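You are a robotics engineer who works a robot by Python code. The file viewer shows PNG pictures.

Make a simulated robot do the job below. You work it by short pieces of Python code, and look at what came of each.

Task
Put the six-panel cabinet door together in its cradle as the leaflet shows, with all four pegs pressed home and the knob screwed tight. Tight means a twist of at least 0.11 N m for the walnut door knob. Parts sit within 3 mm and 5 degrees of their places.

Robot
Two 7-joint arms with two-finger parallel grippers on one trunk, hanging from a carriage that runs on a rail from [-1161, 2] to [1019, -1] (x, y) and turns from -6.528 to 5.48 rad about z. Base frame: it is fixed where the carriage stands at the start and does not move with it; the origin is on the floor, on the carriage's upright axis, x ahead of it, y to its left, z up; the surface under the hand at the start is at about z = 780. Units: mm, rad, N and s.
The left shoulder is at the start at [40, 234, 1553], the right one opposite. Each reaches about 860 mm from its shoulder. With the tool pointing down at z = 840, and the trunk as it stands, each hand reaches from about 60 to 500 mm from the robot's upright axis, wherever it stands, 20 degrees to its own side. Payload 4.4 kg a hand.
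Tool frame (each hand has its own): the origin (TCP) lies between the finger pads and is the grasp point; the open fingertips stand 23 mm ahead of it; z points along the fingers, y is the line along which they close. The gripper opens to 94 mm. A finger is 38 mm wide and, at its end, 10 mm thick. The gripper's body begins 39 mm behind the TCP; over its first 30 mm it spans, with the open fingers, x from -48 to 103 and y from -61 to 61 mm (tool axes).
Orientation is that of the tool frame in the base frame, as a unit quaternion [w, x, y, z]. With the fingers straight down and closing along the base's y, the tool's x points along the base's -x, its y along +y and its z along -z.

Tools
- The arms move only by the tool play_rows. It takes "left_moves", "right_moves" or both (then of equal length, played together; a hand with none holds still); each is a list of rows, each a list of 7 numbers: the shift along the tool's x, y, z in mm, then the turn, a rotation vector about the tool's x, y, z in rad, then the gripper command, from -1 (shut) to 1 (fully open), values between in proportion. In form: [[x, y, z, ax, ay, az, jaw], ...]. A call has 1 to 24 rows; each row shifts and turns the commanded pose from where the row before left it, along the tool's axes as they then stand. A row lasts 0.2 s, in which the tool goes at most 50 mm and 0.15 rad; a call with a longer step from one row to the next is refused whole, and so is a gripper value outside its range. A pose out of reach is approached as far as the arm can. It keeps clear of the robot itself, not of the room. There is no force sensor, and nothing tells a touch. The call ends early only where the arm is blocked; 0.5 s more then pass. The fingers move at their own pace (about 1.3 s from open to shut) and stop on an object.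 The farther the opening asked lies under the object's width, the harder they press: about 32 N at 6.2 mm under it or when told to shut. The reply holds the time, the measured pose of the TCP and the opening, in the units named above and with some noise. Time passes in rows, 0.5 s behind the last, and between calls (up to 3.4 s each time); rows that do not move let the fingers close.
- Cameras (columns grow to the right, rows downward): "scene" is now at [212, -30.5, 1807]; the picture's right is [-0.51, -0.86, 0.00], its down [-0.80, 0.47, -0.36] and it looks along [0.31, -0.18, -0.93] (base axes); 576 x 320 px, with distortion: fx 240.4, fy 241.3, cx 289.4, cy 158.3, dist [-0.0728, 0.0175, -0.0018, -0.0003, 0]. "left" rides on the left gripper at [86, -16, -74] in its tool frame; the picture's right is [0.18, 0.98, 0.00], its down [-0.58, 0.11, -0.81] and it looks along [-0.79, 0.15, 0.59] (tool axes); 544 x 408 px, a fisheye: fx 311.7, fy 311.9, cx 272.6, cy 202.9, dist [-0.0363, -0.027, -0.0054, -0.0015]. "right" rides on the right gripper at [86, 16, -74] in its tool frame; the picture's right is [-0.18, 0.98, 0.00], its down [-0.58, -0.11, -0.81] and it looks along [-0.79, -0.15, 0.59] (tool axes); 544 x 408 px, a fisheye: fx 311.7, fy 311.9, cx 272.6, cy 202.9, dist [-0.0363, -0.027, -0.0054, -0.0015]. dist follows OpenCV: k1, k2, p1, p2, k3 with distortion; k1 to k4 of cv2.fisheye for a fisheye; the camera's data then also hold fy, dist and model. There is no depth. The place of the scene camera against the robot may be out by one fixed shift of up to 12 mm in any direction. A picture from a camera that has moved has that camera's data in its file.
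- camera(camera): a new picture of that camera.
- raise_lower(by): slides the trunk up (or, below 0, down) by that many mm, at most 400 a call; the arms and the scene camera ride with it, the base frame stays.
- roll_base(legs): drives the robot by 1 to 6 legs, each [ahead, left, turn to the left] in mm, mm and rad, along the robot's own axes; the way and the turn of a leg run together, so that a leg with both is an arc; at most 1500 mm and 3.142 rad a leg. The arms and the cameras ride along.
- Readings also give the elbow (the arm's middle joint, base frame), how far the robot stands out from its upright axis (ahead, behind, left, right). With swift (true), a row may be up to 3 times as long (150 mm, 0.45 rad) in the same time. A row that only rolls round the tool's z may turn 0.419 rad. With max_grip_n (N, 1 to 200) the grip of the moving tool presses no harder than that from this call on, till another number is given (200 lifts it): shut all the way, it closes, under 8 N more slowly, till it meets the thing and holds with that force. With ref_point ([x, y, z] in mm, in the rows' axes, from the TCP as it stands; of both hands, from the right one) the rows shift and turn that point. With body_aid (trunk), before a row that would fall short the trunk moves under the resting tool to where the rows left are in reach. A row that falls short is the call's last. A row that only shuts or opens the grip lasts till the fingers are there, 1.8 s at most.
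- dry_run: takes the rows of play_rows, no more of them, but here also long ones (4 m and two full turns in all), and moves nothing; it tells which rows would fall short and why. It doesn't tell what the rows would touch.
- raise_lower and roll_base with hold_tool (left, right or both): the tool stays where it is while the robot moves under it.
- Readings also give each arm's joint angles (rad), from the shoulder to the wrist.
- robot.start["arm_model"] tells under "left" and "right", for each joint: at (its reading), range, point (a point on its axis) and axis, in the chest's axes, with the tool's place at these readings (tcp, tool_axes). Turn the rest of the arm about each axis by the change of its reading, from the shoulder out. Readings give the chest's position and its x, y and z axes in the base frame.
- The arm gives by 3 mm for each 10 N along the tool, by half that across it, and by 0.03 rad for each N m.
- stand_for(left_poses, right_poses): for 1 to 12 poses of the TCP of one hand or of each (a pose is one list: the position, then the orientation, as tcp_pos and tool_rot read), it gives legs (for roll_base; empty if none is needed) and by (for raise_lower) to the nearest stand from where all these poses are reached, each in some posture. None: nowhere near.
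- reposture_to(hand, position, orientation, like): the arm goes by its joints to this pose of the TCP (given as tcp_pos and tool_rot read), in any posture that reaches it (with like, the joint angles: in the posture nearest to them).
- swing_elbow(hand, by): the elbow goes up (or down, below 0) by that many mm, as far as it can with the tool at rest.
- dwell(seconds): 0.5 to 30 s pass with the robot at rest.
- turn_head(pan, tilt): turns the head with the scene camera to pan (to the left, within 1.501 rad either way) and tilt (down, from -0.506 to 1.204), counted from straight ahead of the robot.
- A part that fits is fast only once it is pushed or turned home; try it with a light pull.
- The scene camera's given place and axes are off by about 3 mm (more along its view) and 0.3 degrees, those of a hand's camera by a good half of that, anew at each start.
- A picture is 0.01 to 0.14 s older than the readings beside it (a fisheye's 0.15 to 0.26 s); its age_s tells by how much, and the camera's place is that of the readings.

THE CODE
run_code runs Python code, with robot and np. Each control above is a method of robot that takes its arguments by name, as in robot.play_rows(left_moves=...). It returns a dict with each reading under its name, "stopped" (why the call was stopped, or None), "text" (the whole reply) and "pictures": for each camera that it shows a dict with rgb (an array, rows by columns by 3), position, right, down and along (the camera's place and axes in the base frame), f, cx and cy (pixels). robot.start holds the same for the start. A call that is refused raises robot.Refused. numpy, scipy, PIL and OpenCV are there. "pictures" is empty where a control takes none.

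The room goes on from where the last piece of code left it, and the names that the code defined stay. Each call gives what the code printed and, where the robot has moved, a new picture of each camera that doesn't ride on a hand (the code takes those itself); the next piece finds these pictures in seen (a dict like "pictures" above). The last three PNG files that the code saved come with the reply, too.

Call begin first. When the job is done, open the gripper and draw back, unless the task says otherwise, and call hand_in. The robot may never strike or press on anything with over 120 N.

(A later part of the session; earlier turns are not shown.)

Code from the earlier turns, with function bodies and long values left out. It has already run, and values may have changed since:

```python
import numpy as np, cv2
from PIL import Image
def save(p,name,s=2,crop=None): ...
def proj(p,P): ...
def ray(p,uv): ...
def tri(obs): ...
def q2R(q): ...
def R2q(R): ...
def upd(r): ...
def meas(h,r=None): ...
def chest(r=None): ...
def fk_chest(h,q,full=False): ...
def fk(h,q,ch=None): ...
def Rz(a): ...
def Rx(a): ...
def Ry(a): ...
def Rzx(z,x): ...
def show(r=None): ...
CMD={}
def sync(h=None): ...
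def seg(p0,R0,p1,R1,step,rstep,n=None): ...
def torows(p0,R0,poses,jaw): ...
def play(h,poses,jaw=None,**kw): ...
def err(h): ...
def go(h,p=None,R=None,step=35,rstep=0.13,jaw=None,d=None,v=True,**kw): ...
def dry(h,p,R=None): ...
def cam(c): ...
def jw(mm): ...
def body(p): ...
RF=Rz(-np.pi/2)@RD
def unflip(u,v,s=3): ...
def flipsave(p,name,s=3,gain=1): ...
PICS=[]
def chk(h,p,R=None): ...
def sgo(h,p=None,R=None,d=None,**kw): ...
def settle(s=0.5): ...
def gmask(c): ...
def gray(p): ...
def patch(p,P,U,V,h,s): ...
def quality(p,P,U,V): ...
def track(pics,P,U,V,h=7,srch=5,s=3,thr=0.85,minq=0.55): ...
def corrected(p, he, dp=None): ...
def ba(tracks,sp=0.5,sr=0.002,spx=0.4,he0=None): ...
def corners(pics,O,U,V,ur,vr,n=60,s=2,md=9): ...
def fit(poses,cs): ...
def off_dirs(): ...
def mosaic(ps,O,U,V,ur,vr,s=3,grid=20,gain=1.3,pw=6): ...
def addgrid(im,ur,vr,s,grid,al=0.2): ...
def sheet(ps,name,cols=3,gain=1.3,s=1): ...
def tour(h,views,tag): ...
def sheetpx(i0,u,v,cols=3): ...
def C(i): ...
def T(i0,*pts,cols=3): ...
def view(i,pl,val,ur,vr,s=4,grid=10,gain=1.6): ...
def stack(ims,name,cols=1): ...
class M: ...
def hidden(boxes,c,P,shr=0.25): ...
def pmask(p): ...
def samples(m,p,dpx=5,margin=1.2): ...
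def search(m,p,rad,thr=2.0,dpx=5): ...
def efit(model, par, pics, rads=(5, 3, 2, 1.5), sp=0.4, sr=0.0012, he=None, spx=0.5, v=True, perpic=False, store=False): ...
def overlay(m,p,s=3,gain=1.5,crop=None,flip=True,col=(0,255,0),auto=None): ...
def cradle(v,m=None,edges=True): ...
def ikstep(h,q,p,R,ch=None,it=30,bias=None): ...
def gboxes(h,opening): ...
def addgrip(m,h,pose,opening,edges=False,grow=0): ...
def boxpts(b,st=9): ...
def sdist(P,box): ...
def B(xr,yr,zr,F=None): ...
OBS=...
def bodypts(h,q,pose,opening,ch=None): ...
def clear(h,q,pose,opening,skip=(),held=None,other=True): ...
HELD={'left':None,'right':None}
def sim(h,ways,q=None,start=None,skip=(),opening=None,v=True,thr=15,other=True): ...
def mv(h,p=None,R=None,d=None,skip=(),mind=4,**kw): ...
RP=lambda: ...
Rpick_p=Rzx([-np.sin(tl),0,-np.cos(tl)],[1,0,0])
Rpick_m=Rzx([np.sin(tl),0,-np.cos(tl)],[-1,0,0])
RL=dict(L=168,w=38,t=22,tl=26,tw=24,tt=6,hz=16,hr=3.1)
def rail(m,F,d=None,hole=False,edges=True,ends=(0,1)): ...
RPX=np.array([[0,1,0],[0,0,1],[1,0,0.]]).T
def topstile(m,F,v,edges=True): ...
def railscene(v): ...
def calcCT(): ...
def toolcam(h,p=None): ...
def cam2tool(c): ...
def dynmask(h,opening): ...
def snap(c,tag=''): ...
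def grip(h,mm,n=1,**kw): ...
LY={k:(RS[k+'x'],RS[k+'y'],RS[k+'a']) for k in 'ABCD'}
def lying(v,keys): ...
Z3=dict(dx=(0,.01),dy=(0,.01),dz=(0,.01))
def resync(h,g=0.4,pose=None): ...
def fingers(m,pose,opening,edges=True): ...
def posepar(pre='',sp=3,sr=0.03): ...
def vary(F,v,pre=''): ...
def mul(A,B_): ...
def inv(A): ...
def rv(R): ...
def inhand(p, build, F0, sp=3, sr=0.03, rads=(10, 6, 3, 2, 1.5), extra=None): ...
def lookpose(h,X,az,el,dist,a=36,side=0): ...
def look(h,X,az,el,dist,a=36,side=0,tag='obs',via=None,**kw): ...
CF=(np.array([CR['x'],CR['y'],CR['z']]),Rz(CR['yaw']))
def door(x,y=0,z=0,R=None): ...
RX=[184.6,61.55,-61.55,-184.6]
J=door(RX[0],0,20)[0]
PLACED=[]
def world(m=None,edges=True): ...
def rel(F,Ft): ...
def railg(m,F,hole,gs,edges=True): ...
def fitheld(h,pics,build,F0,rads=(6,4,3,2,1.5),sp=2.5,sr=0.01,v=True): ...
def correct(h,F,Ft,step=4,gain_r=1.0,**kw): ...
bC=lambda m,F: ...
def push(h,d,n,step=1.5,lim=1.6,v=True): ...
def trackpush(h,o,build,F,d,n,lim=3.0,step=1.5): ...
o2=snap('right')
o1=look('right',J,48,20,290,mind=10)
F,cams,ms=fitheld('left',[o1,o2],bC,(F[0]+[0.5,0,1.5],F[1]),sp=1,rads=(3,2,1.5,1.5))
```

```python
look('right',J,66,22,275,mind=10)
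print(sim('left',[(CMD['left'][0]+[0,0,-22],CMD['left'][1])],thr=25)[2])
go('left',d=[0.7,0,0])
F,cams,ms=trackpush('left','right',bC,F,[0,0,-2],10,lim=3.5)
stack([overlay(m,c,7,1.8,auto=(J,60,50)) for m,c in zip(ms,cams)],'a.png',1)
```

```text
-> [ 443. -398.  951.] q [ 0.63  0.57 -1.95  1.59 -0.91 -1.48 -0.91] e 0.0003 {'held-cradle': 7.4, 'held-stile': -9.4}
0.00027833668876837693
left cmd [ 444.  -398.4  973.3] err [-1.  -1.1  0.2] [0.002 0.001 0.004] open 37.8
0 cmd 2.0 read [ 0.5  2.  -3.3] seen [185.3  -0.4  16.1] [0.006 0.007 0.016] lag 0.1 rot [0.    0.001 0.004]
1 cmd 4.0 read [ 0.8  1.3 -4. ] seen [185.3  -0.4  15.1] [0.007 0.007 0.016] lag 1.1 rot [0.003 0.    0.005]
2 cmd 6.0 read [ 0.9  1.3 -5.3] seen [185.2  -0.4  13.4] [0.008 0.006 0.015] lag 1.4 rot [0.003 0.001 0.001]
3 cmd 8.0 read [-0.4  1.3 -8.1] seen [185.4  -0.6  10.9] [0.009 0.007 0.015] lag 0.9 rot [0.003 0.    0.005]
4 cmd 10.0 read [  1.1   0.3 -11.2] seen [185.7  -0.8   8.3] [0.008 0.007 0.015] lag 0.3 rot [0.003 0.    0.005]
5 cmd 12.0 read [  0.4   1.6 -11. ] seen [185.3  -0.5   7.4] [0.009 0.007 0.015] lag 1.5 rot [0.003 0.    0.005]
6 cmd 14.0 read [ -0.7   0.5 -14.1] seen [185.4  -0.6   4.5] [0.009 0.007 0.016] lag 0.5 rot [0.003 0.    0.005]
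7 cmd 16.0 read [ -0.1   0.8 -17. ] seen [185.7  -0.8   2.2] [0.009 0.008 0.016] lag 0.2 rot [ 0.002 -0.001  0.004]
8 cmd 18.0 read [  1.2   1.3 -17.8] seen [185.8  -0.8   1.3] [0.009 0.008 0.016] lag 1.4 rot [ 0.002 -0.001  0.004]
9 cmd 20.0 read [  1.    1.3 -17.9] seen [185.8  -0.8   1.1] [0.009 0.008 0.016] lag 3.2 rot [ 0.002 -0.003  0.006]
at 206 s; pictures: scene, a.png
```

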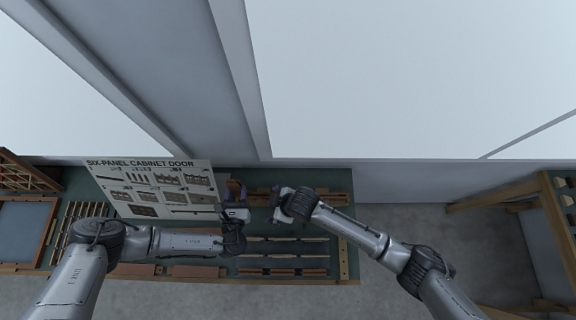

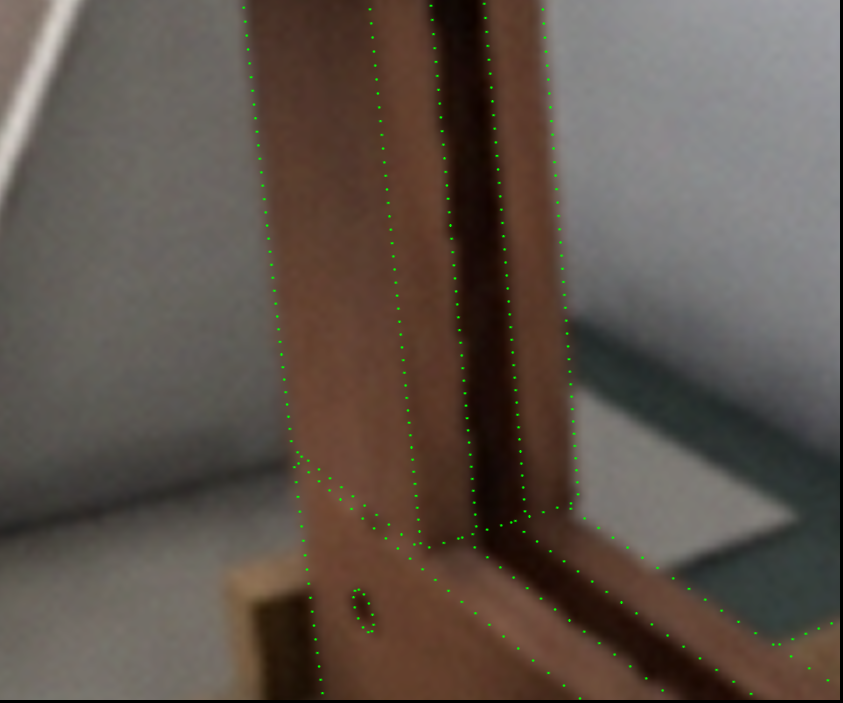

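```python
def crop(c,X,w,h,s=7,gain=1.8):
    c=C(c) if not(isinstance(c,dict) and 'raw' in c) else c
    im=cv2.resize(np.clip(c['rgb']*float(gain),0,255).astype(np.uint8),None,fx=s,fy=s,interpolation=cv2.INTER_CUBIC); u=proj(c,np.array(X,float))
    a=np.array(Image.fromarray(im).crop([int(t*s) for t in np.concatenate([u-[w,h],u+[w,h]])]))
    return np.ascontiguousarray(a[::-1,::-1]) if c['cam']!='scene' else a
z0=meas('left')[0][2]
go('left',d=[0,0,-2],step=1); settle(); a=snap('right'); print(meas('left')[0][2]-z0)
go('left',d=[0,0,5],step=1); settle(); b=snap('right'); print(meas('left')[0][2]-z0)
go('left',d=[0,0,3],step=1); settle(); c=snap('right'); print(meas('left')[0][2]-z0)
J0=door(RX[0],0,-5)[0]
stack([crop(x,J0,40,45) for x in (a,b,c)],'a.png',3)
```

```text
left cmd [ 444.  -398.4  951.3] err [-0.6 -0.5  3.8] [-0.002 -0.004  0.002] open 37.8
-0.5
left cmd [ 444.  -398.4  956.3] err [-0.1 -0.7 -1. ] [-0.001  0.     0.005] open 37.8
-0.20000000000004547
left cmd [ 444.  -398.4  959.3] err [ 0.9 -0.8 -0.7] [-0.001  0.     0.005] open 37.8
3.0
at 210 s; pictures: scene, a.png
```

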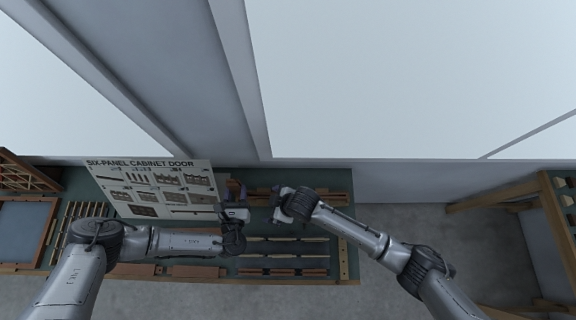

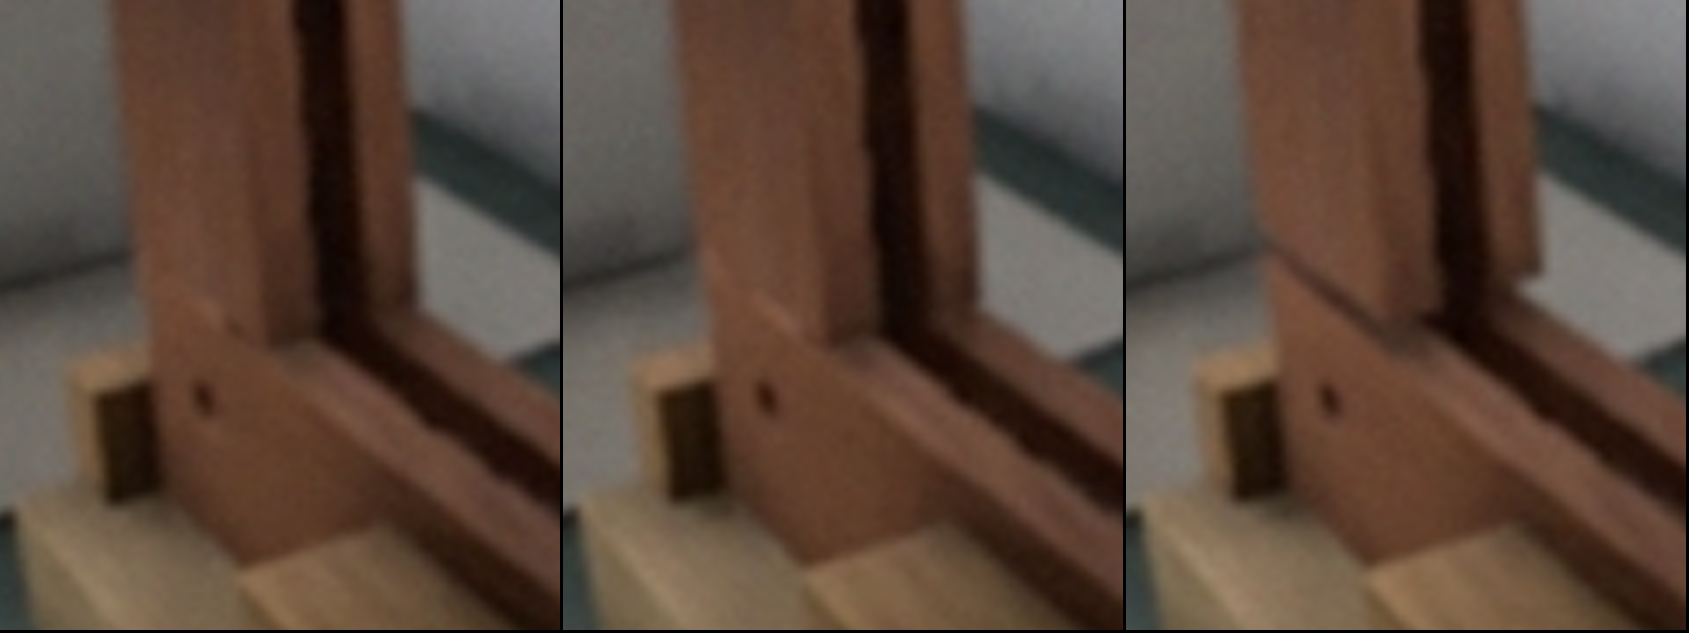

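```python
go('left',d=[0,0,-6],step=1.5); go('left',d=[0,0,2],step=1)
print('tool at home',meas('left'),CMD['left'])
HOME1=CMD['left']
grip('left',60); HELD['left']=None
go('left',d=[0,55,10],step=15); settle()
o1=snap('right'); o3=snap('left')
F,cams,ms=fitheld('left',[o1,o3],bC,door(RX[0]),sp=1,rads=(3,2,1.5,1.5)); print(rel(F,door(RX[0])))
PLACED.append(lambda m,e:railg(m,door(RX[0]),True,(-1,),e)); OBS['rail0']=B((-19,19),(-11,11),(0,195),door(RX[0]))
mv('right',[200,-330,1000]); mv('right',[100,-280,1000],RF); resync('right')
mv('left',[470,-280,1030]); 
stack([overlay(m,c,3,1.8,auto=(door(RX[0],0,40)[0],130,120)) for m,c in zip(ms,cams)],'a.png',2)
```

```text
left cmd [ 444.  -398.4  953.3] err [-0.1 -1.   1.3] [-0.001 -0.002  0.007] open 37.8
left cmd [ 444.  -398.4  955.3] err [-0.2 -0.9 -0.7] [-0.002 -0.003  0.004] open 37.8
tool at home (array([ 443.8, -399.3,  954.6]), array([[ 0.00679485, -0.99976714,  0.02048149],
       [-0.17223676, -0.02134596, -0.98482427],
       [ 0.98503215,  0.00316407, -0.1723417 ]])) (array([ 443.98236418, -398.43625367,  955.31812316]), array([[ 0.00872924, -0.99982901,  0.01630183],
       [-0.17408229, -0.01757298, -0.9845743 ],
       [ 0.98469242,  0.00575672, -0.17420592]]))
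left opening 59.5 err [-0.2 -0.9 -0.6] [ 0.001 -0.002  0.005]
left cmd [ 444.  -343.4  965.3] err [-0.7  1.4 -0.9] [ 0.    -0.003  0.006] open 59.5
x=0.31(0.27)  y=-0.12(0.24)  z=0.48(0.46)  a=0.0004(0.0033)  b=-0.0019(0.0025)  c=0.0070(0.0059)
   pic (74, 300, 0.21) dp [-0.18  0.04  0.27] [ 2.1 -0.4 -1.6]
   pic (75, 370, 0.16) dp [ 0.78 -0.74  0.81] [-1.3  0.3 -0.6]
(array([ 0.31, -0.12,  0.48]), array([ 0.0004, -0.0019,  0.007 ]))
right cmd [ 200. -330. 1000.] err [ 1.2 -0.3 -0.2] [ 0.002 -0.    -0.002] open 94.3
right cmd [ 100. -280. 1000.] err [ 0.4 -0.1 -0.5] [ 0.     0.003 -0.003] open 94.3
left cmd [ 470. -280. 1030.] err [-1.1 -1.3 -0.9] [ 0.002 -0.003  0.004] open 59.5
at 219 s; pictures: scene, a.png
```

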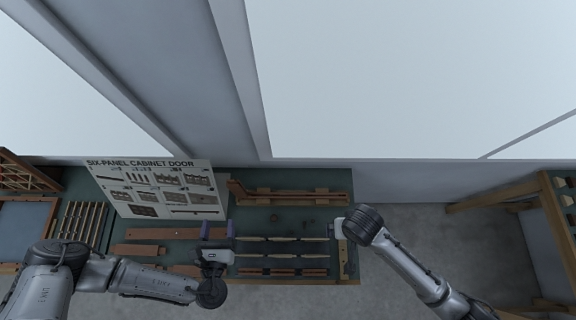

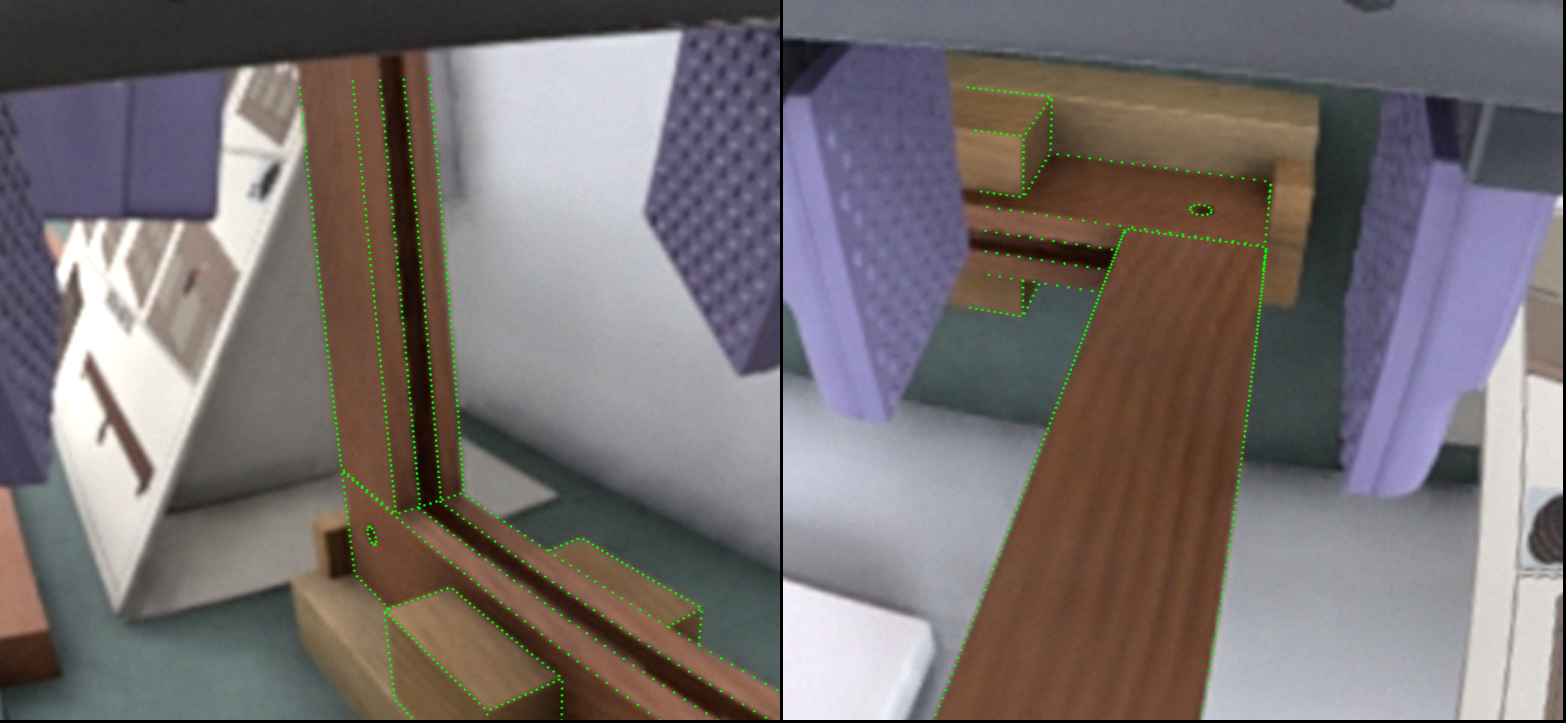

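```python
stack([view(i,'z',842.6,(350,170),(-432,-404),9,5,2.5) for i in [16,19,20,24,26,28,30]],'m.png')
REM=list('ABD')
def pickrail(k,up=+1,opening=54):
    Rp=Rpick_p if up>0 else Rpick_m
    x=LY[k][0]+105 if up>0 else LY[k][0]+RL['L']-105; y=LY[k][1]
    mv('left',[x,y,930],Rp); resync('left',0.5); grip('left',opening)
    mv('left',[x,y,850]); settle(); p=snap('left','pick'+k)
    v,cams,ms=efit(lambda v:lying(v,REM),Z3,[p],rads=(8,5,3,2,1.5),sp=2,sr=0.004)
    T=cam2tool(cams[0]); print('true tool - cmd',np.round(T[0]-CMD['left'][0],2),np.round(rv(T[1]@Rp.T),4))
    assert np.abs(T[0]-CMD['left'][0]).max()<5
    resync('left',1.0,T)
    mv('left',[x,y,825],Rp,skip=('rails',),v=False); mv('left',[x,y,809],skip=('rails','table'),step=8)
    r=grip('left',0); assert 36<r['left_opening']<39
    go('left',d=[0,0,30],step=10,v=False); go('left',d=[0,0,90],v=False); settle(); p2=snap('left','held'+k); REM.remove(k)
    F0=mul(inv((np.array([623.4,-214.3,809]),Rpick_p)),(np.array([518.4,-214.3,791]),RPX))
    FH_,c,m,v=inhand(p2,lambda m,F,v:rail(m,F,RL,k in 'BC'),F0,sp=1.5,sr=0.006)
    HELD['left']=FH_[0]+boxpts(((-19,19),(-11,11),(-26,194)))@FH_[1].T
    return FH_,overlay(m,c,2,1.3,(0,0,544,290))
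FH,im=pickrail('A'); Image.fromarray(im).save('a.png')
```

```text
left cmd [ 623.5 -148.2  930. ] err [-1.8 -0.2  0.2] [-0.    -0.003 -0.002] open 59.5
left opening 53.5 err [-0.8  0.   0.1] [-0.    -0.001 -0.001]
left cmd [ 623.5 -148.2  850. ] err [-0.9  0.9  0.5] [ 0.    -0.001  0.001] open 53.5
dx=-0.0000(0.0100)  dy=0.0000(0.0100)  dz=0.0001(0.0100)
   pic (76, 146, 0.27) dp [ 0.2  -1.8  -2.97] [-0.6 -0.9  4.3]
true tool - cmd [-0.67 -1.62 -2.22] [ 0.0005 -0.0016  0.0023]
left cmd [ 623.5 -148.2  809. ] err [-0.3  1.4 17. ] [-0.036 -0.007 -0.001] open 51.9
left opening 10.4 err [ 3.7 -7.  18.2] [-0.026 -0.015 -0.004]
Traceback (most recent call last):
  File "code40", line 20, in <module>
    FH,im=pickrail('A'); Image.fromarray(im).save('a.png')
          ~~~~~~~~^^^^^
  File "code40", line 14, in pickrail
    r=grip('left',0); assert 36<r['left_opening']<39
                             ^^^^^^^^^^^^^^^^^^^^^^^
AssertionError
at 232 s; pictures: scene, m.png
```

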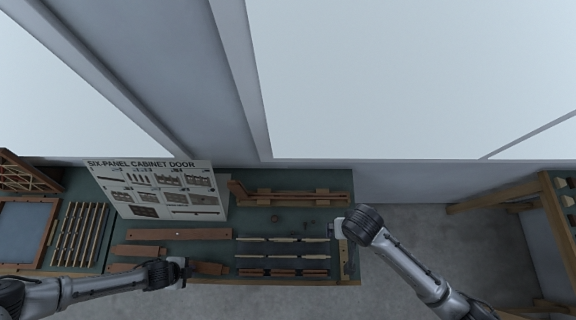

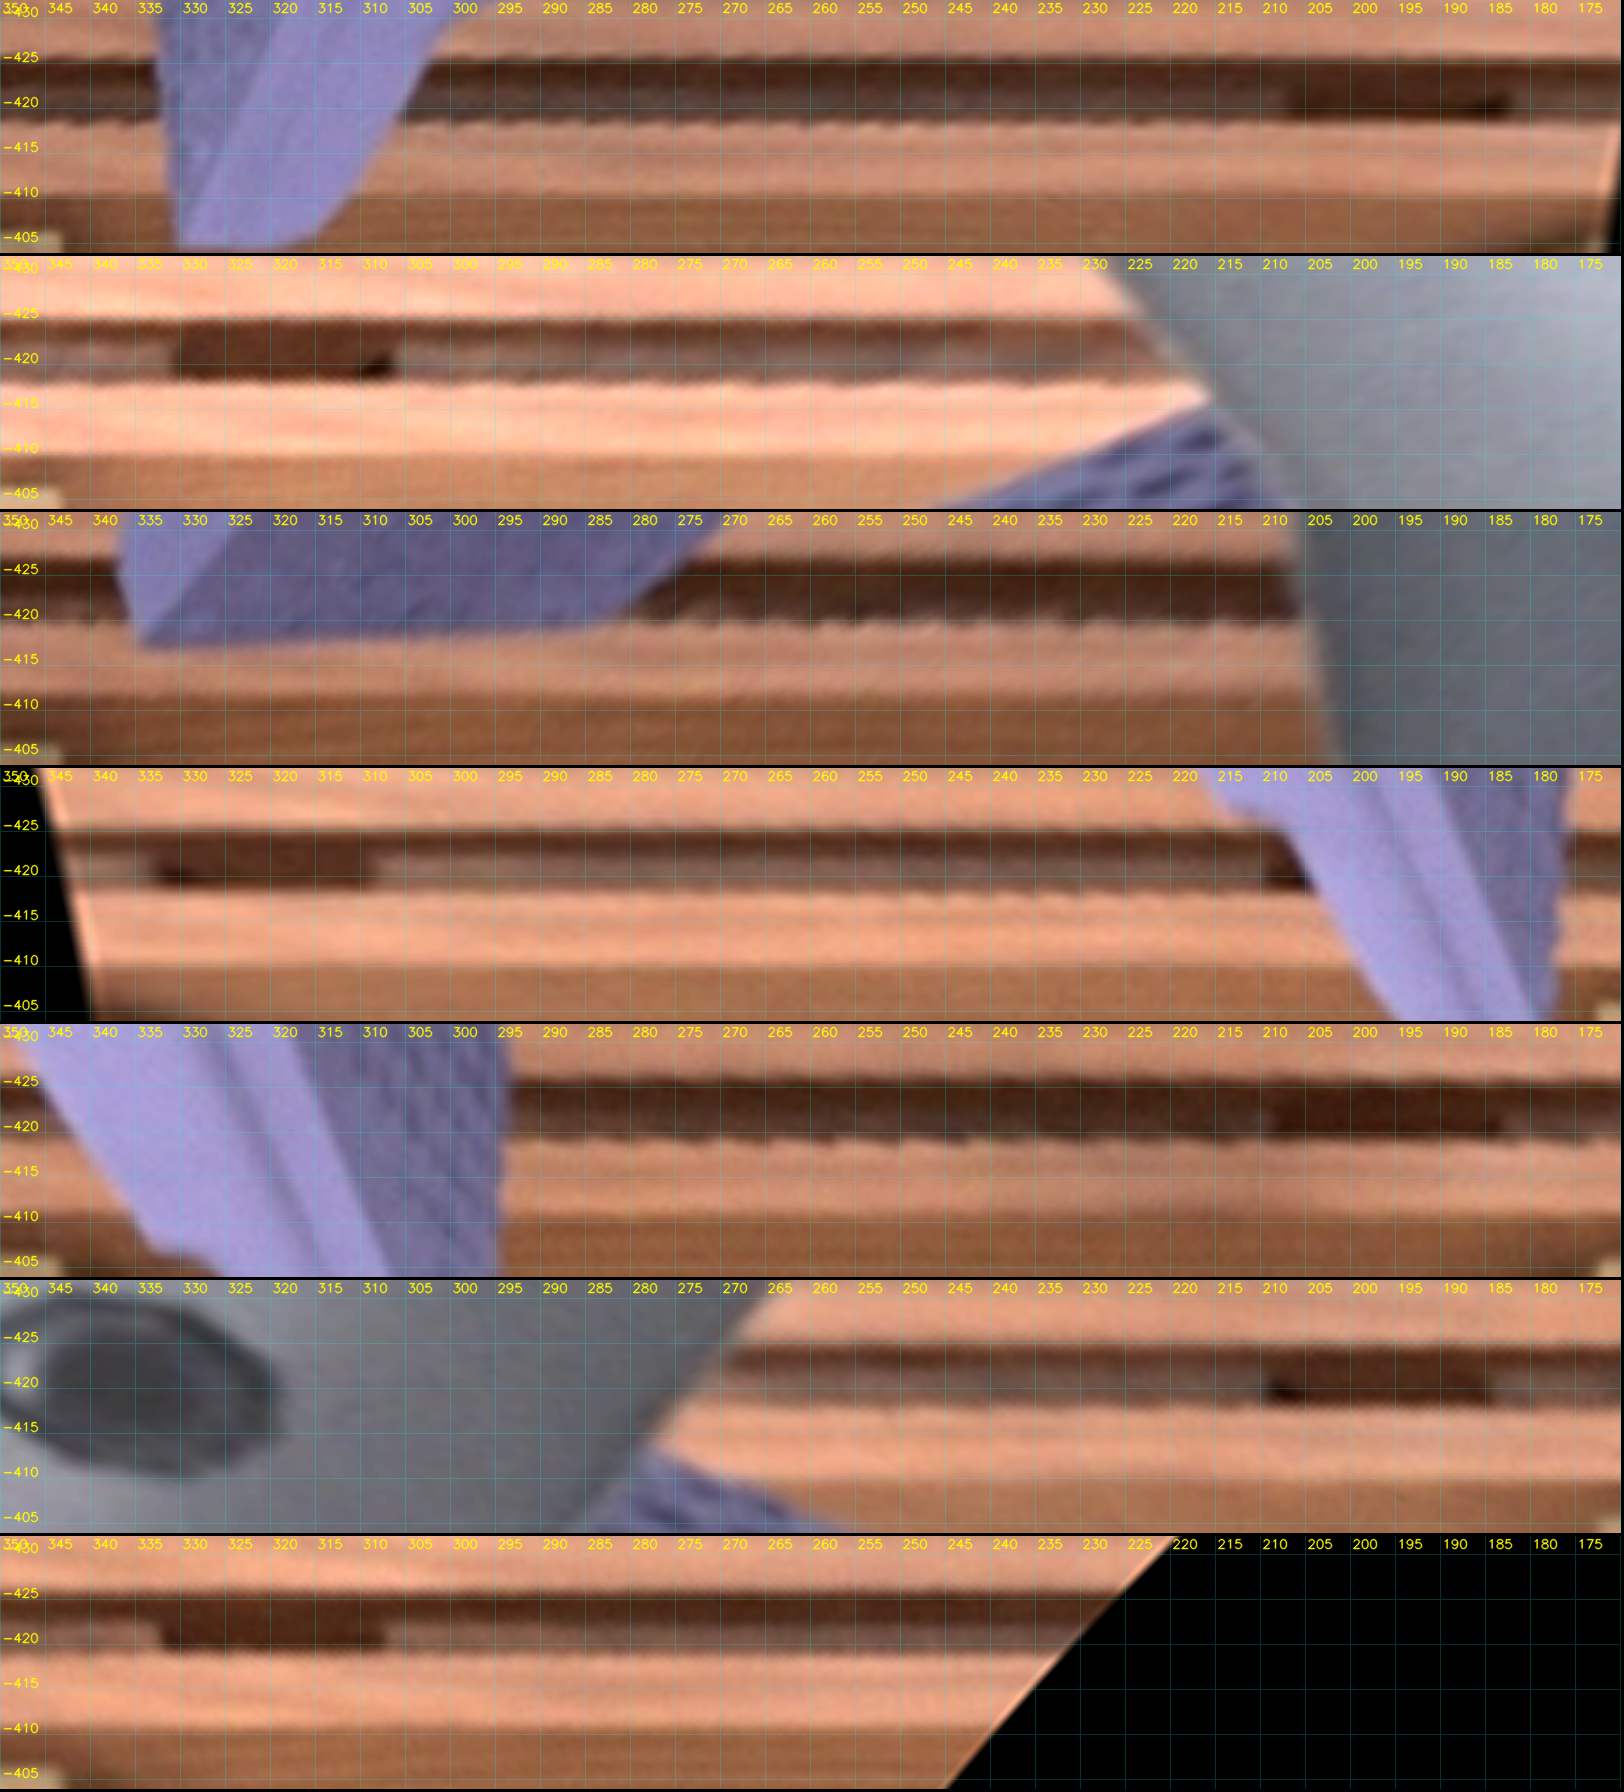

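```python
show(); pa=snap('left'); ps=snap('scene')
go('left',d=[0,0,17],step=6); pb=snap('left'); show()
sheet([PICS[76],pa,pb],'a.png',2,1.3,1.6)
save(ps,'s.png',8,(90,220,250,300))
```

```text
left [627.2, -155.2, 827.2] [0.013, 0.997, -0.003, -0.08] open 10.4 q [0.326, 1.04, -1.717, 1.649, 0.375, -0.456, -0.248] elb [808.5, -105.6, 1270.9]
right [102.4, -282.5, 1000.7] [0.0, 0.707, 0.707, -0.001] open 94.3 q [-0.035, 0.518, -0.696, 2.121, 0.368, -1.733, 0.845] elb [-134.4, -55.4, 1138.7]
base [268.3, -1.7, -1.562] chest [267.1, -2.0, 1474.1] out [335.0, 94.0, 616.0, 480.0] t 231.9 stopped None
left cmd [ 623.5 -148.2  826. ] err [0.3 2.1 3.3] [-0.    -0.001 -0.002] open 0.0
left [623.8, -146.1, 829.3] [0.0, 0.996, -0.001, -0.087] open 0.0 q [0.34, 1.051, -1.74, 1.662, 0.414, -0.447, -0.265] elb [807.9, -104.0, 1270.0]
right [101.7, -279.2, 1001.7] [0.0, 0.707, 0.707, -0.001] open 94.3 q [-0.035, 0.518, -0.696, 2.126, 0.368, -1.737, 0.845] elb [-134.4, -56.5, 1136.5]
base [268.3, -1.7, -1.562] chest [267.6, -0.4, 1473.0] out [333.0, 94.0, 617.0, 482.0] t 235.3 stopped None
at 235 s; pictures: scene, a.png, s.png
```

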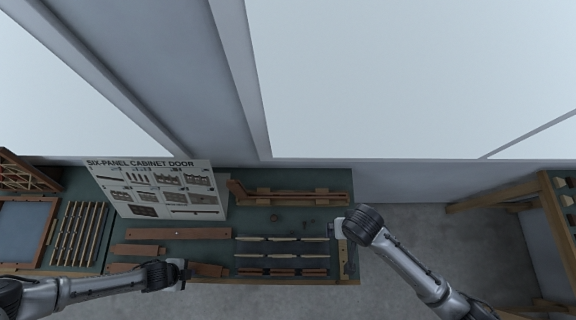

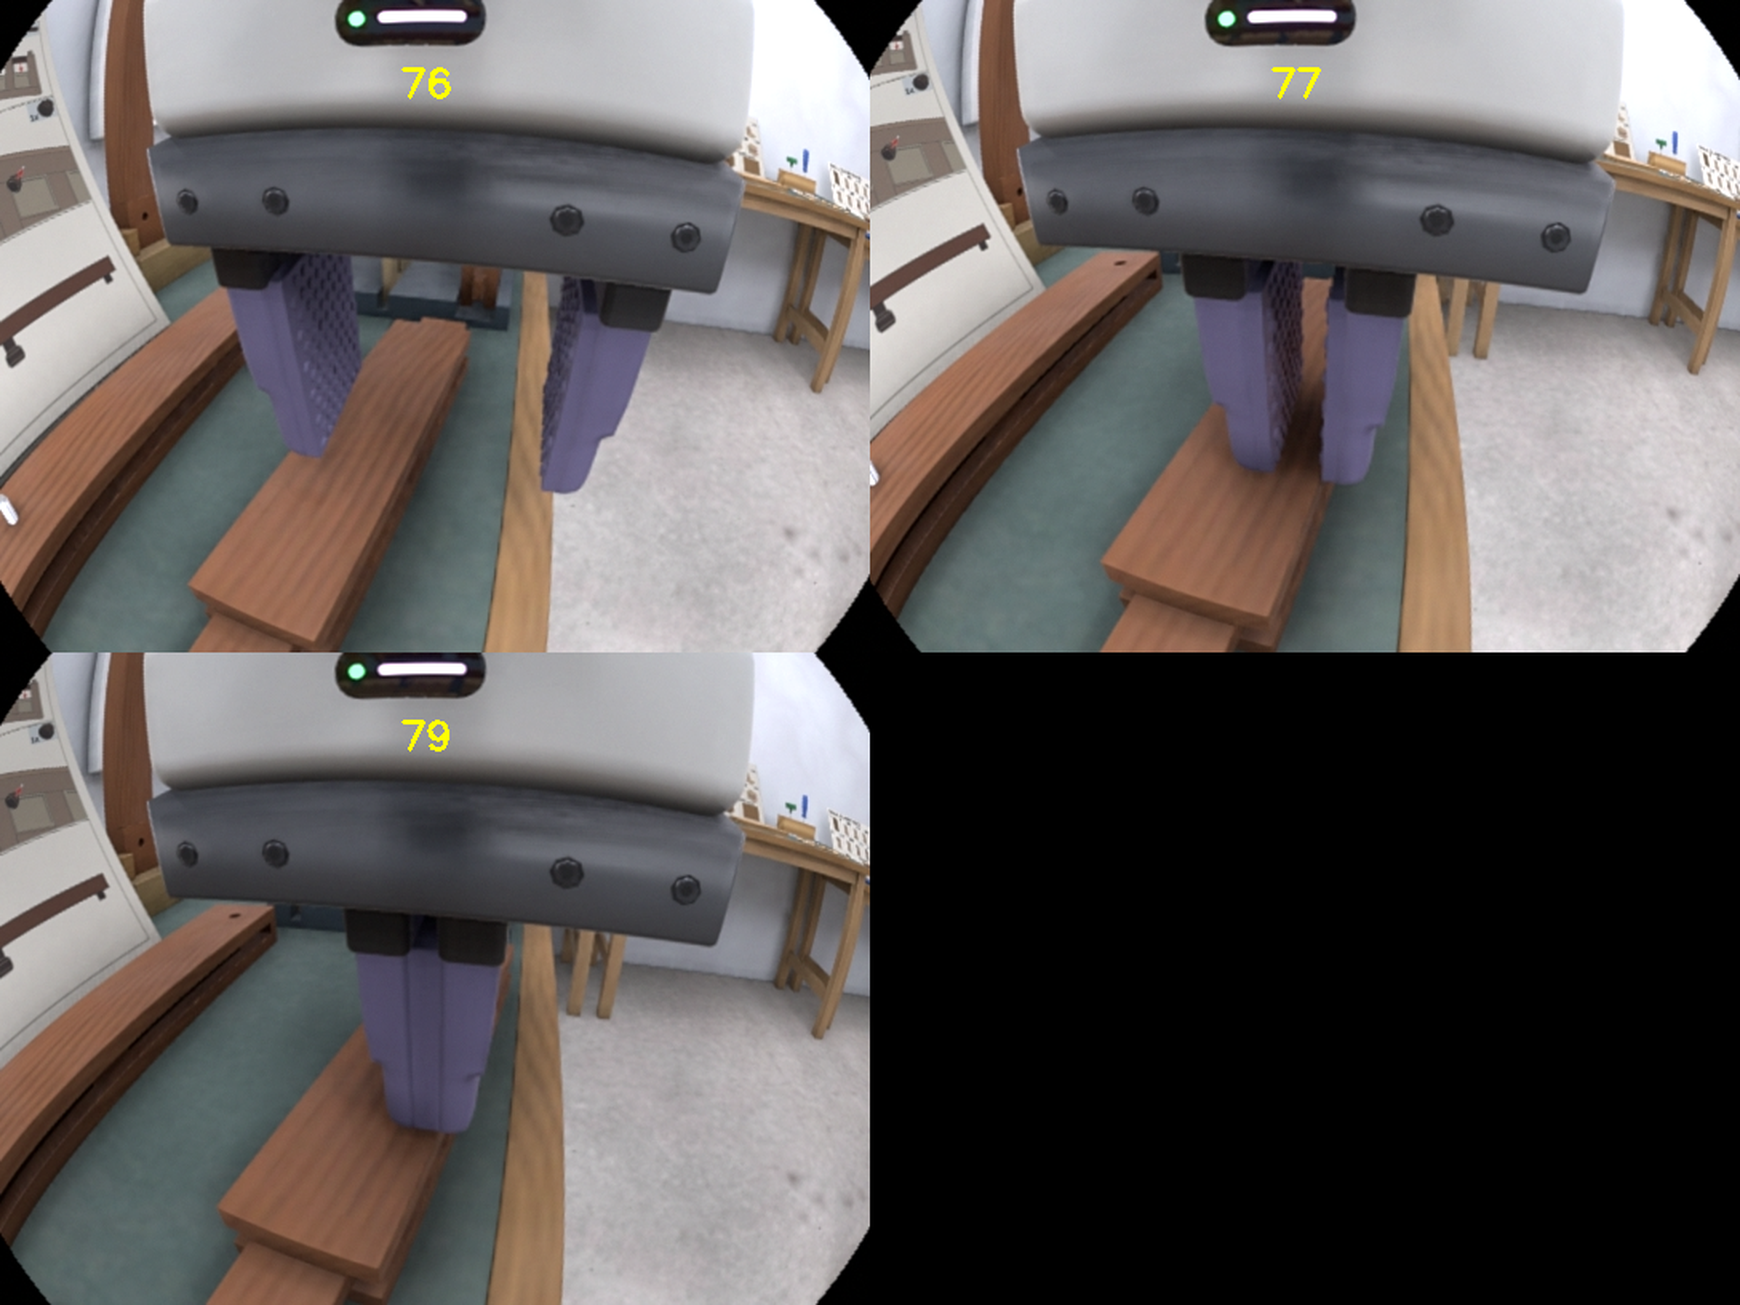

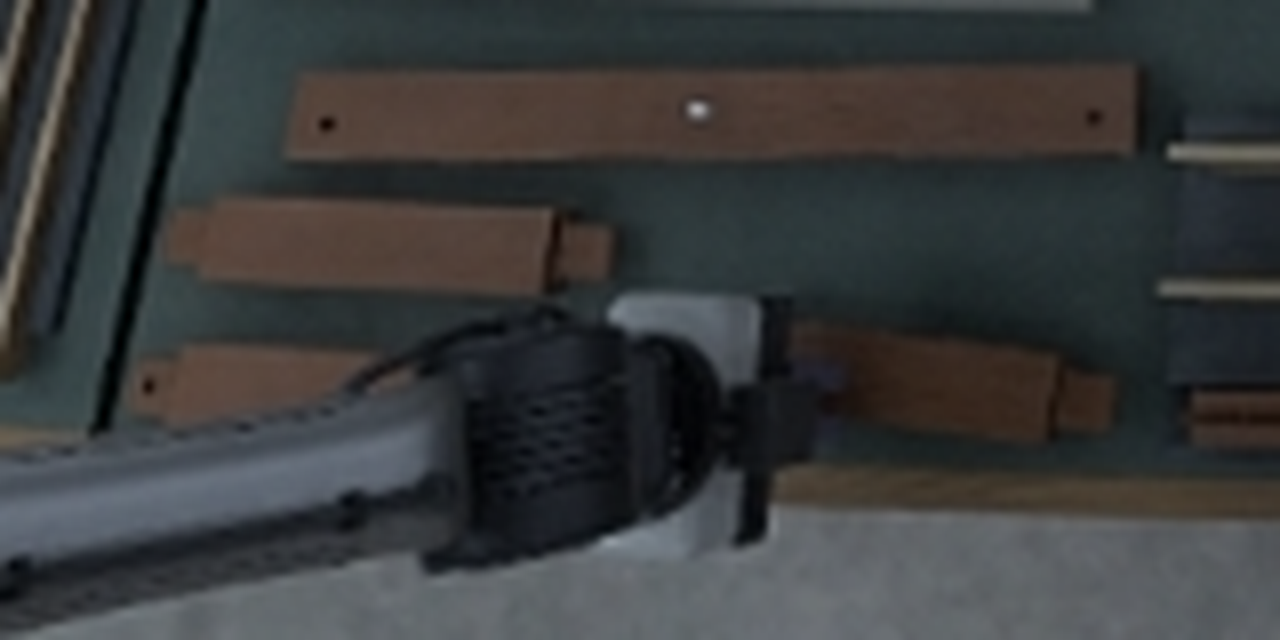

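```python
go('left',d=[0,0,30],step=10); grip('left',94); mv('left',[660,-170,930],RF); resync('left',0.5); settle(); a=snap('left')
mv('left',[820,-170,930],RF); settle(); b=snap('left')
z=dict(dx=0,dy=0,dz=0)
stack([overlay(lying(z,'ABD'),C(i),1.6,1.3,(0,0,544,290)) for i in (39,40,41,76,a['id'],b['id'])],'a.png',2)
```

```text
left cmd [ 623.5 -148.2  856. ] err [1.  1.3 3.2] [-0.     0.001 -0.   ] open 0.0
left opening 93.9 err [0.  2.3 3.1] [-0.     0.001 -0.   ]
left cmd [ 660. -170.  930.] err [0.  1.5 1.6] [ 0.001  0.001 -0.003] open 93.9
left cmd [ 820. -170.  930.] err [0.5 1.4 2.2] [ 0.001  0.001 -0.003] open 93.9
at 244 s; pictures: scene, a.png
```

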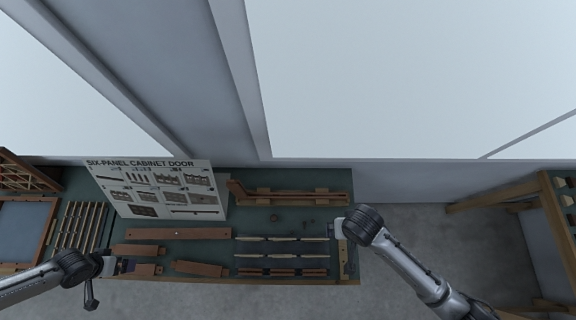

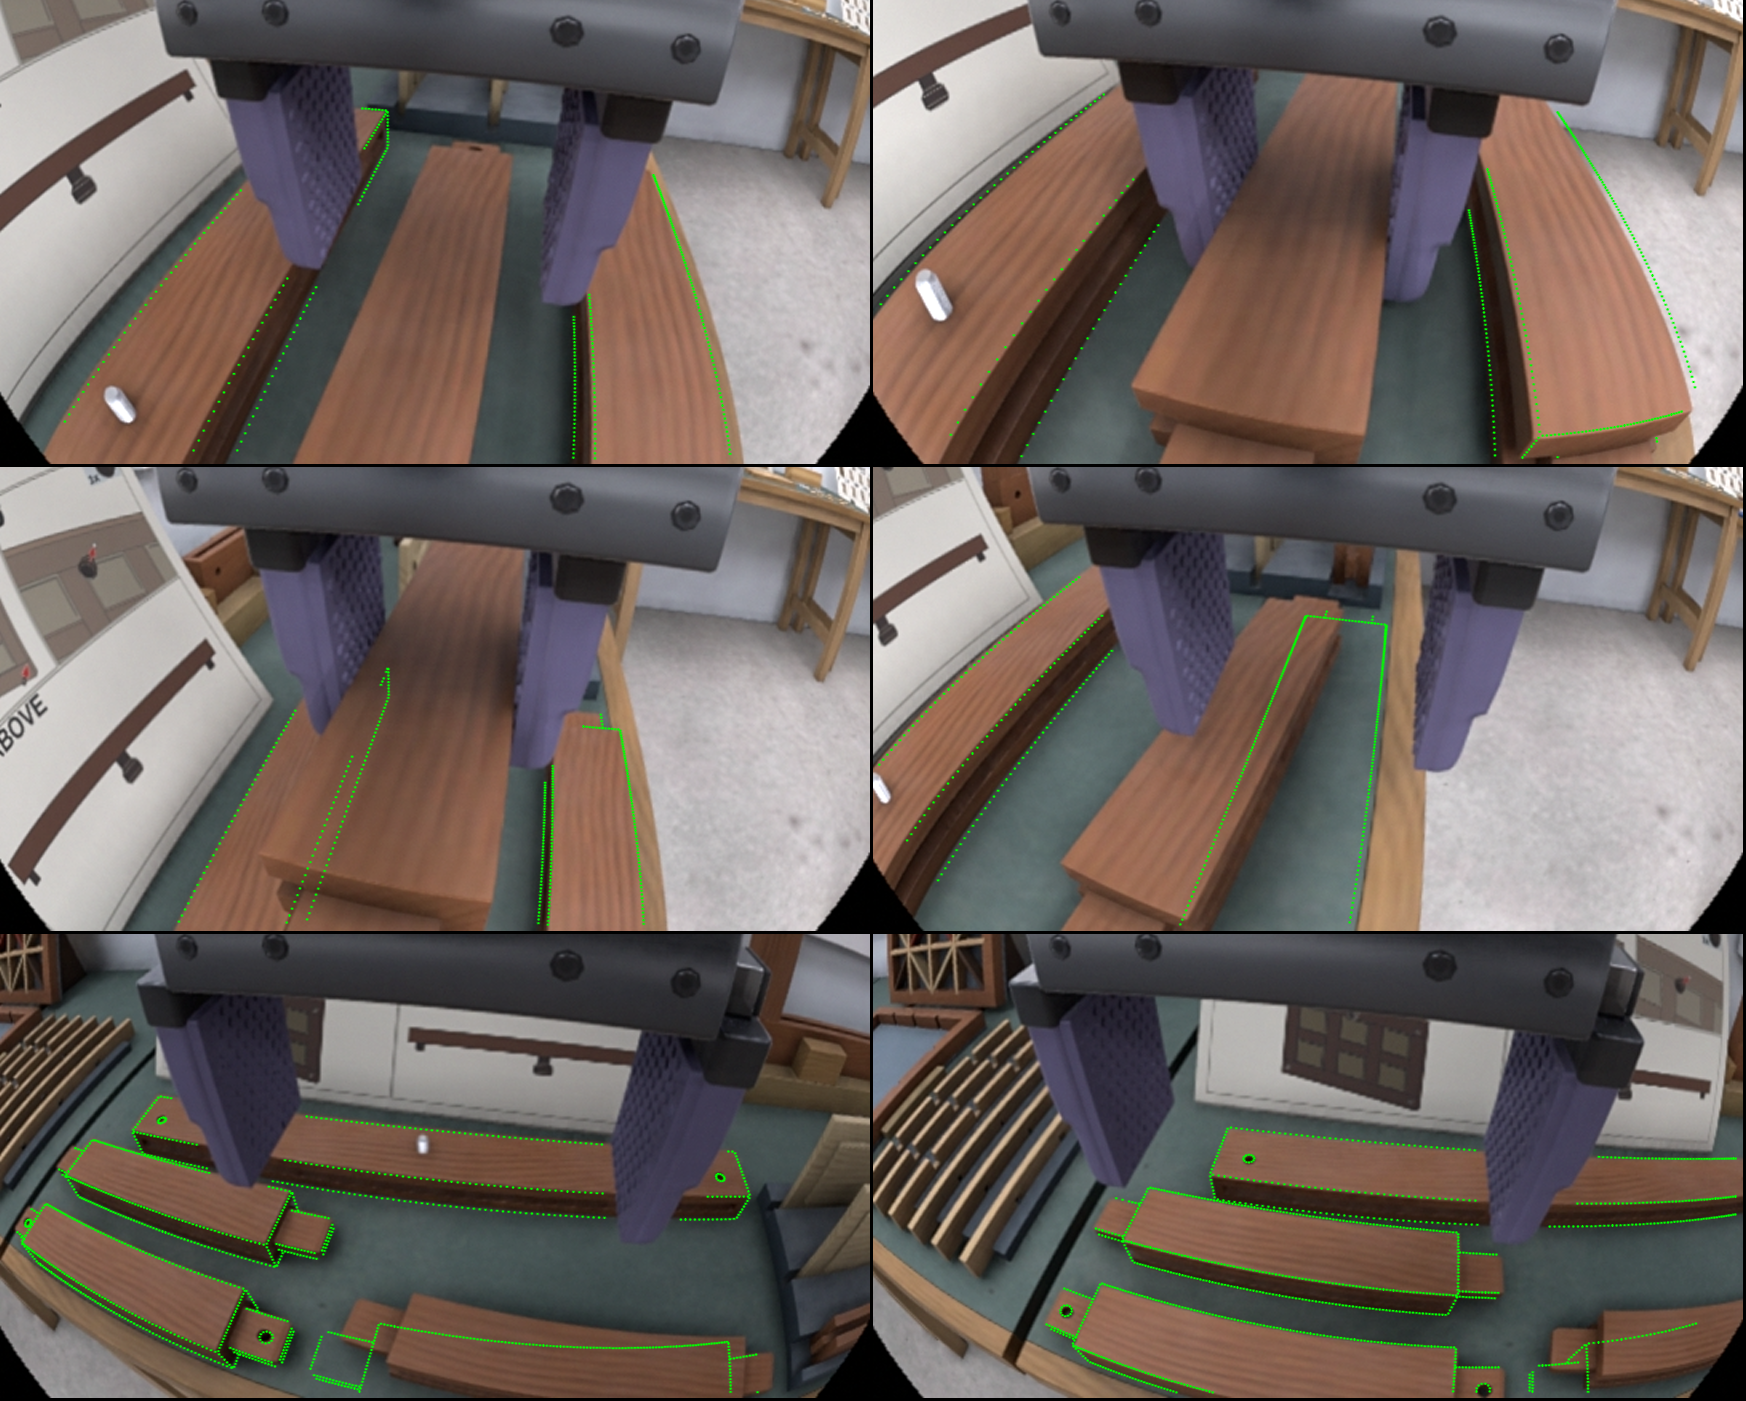

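```python
def support(m,c,rad=1.2,thr=3):
    idx,ts=samples(m,c,3); o=search(m,c,rad,thr,3)
    return (0 if o is None else len(o[0]))/max(1,len(idx)),len(idx)
def fitlying(k,pics,rads=(10,6,4,2,1.5),sp=6,sa=0.05):
    def model(v):
        old=LY[k]; LY[k]=(old[0]+v['x'],old[1]+v['y'],old[2]+v['a']); m=lying(z,REM); LY[k]=old; return m
    v,cams,ms=efit(model,dict(x=(0,sp),y=(0,sp),a=(0,sa)),pics,rads=rads,sp=1,sr=0.003)
    LY[k]=(LY[k][0]+v['x'],LY[k][1]+v['y'],LY[k][2]+v['a'])
    m=rail(M(),(np.array([LY[k][0],LY[k][1],791]),Rz(LY[k][2])@RPX),RL,k in 'BC')
    print(k,np.round(LY[k],3),'support',[support(m,c) for c in cams])
    return cams,ms,min(support(m,c)[0] for c in cams)
mv('left',[620,-130,920],RF); settle(); c=snap('left')
cc=C(c); Image.fromarray(view(c['id'],'z',802,(740,470),(-230,-110),5,10,1.4)).save('b.png')
LY['A']=(510,-155,-0.11)
cams,ms,sup=fitlying('A',[c,a],rads=(14,10,6,4,2,1.5))
stack([overlay(m,c_,3,1.3,(0,0,544,200)) for m,c_ in zip(ms,cams)],'a.png')
```

```text
left cmd [ 620. -130.  920.] err [0.6 0.7 1.7] [ 0.001 -0.001 -0.003] open 93.9
x=-1.01(0.15)  y=5.22(0.19)  a=0.0056(0.0010)
   pic (82, 488, 0.12) dp [-0.37  0.65  0.44] [-0.1  1.1  0.1]
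   pic (80, 558, 0.12) dp [-0.49 -0.1  -0.77] [1.1 1.3 0.2]
A [ 508.992 -149.783   -0.104] support [(0.9931972789115646, 294), (1.0, 181)]
at 246 s; pictures: scene, b.png, a.png
```

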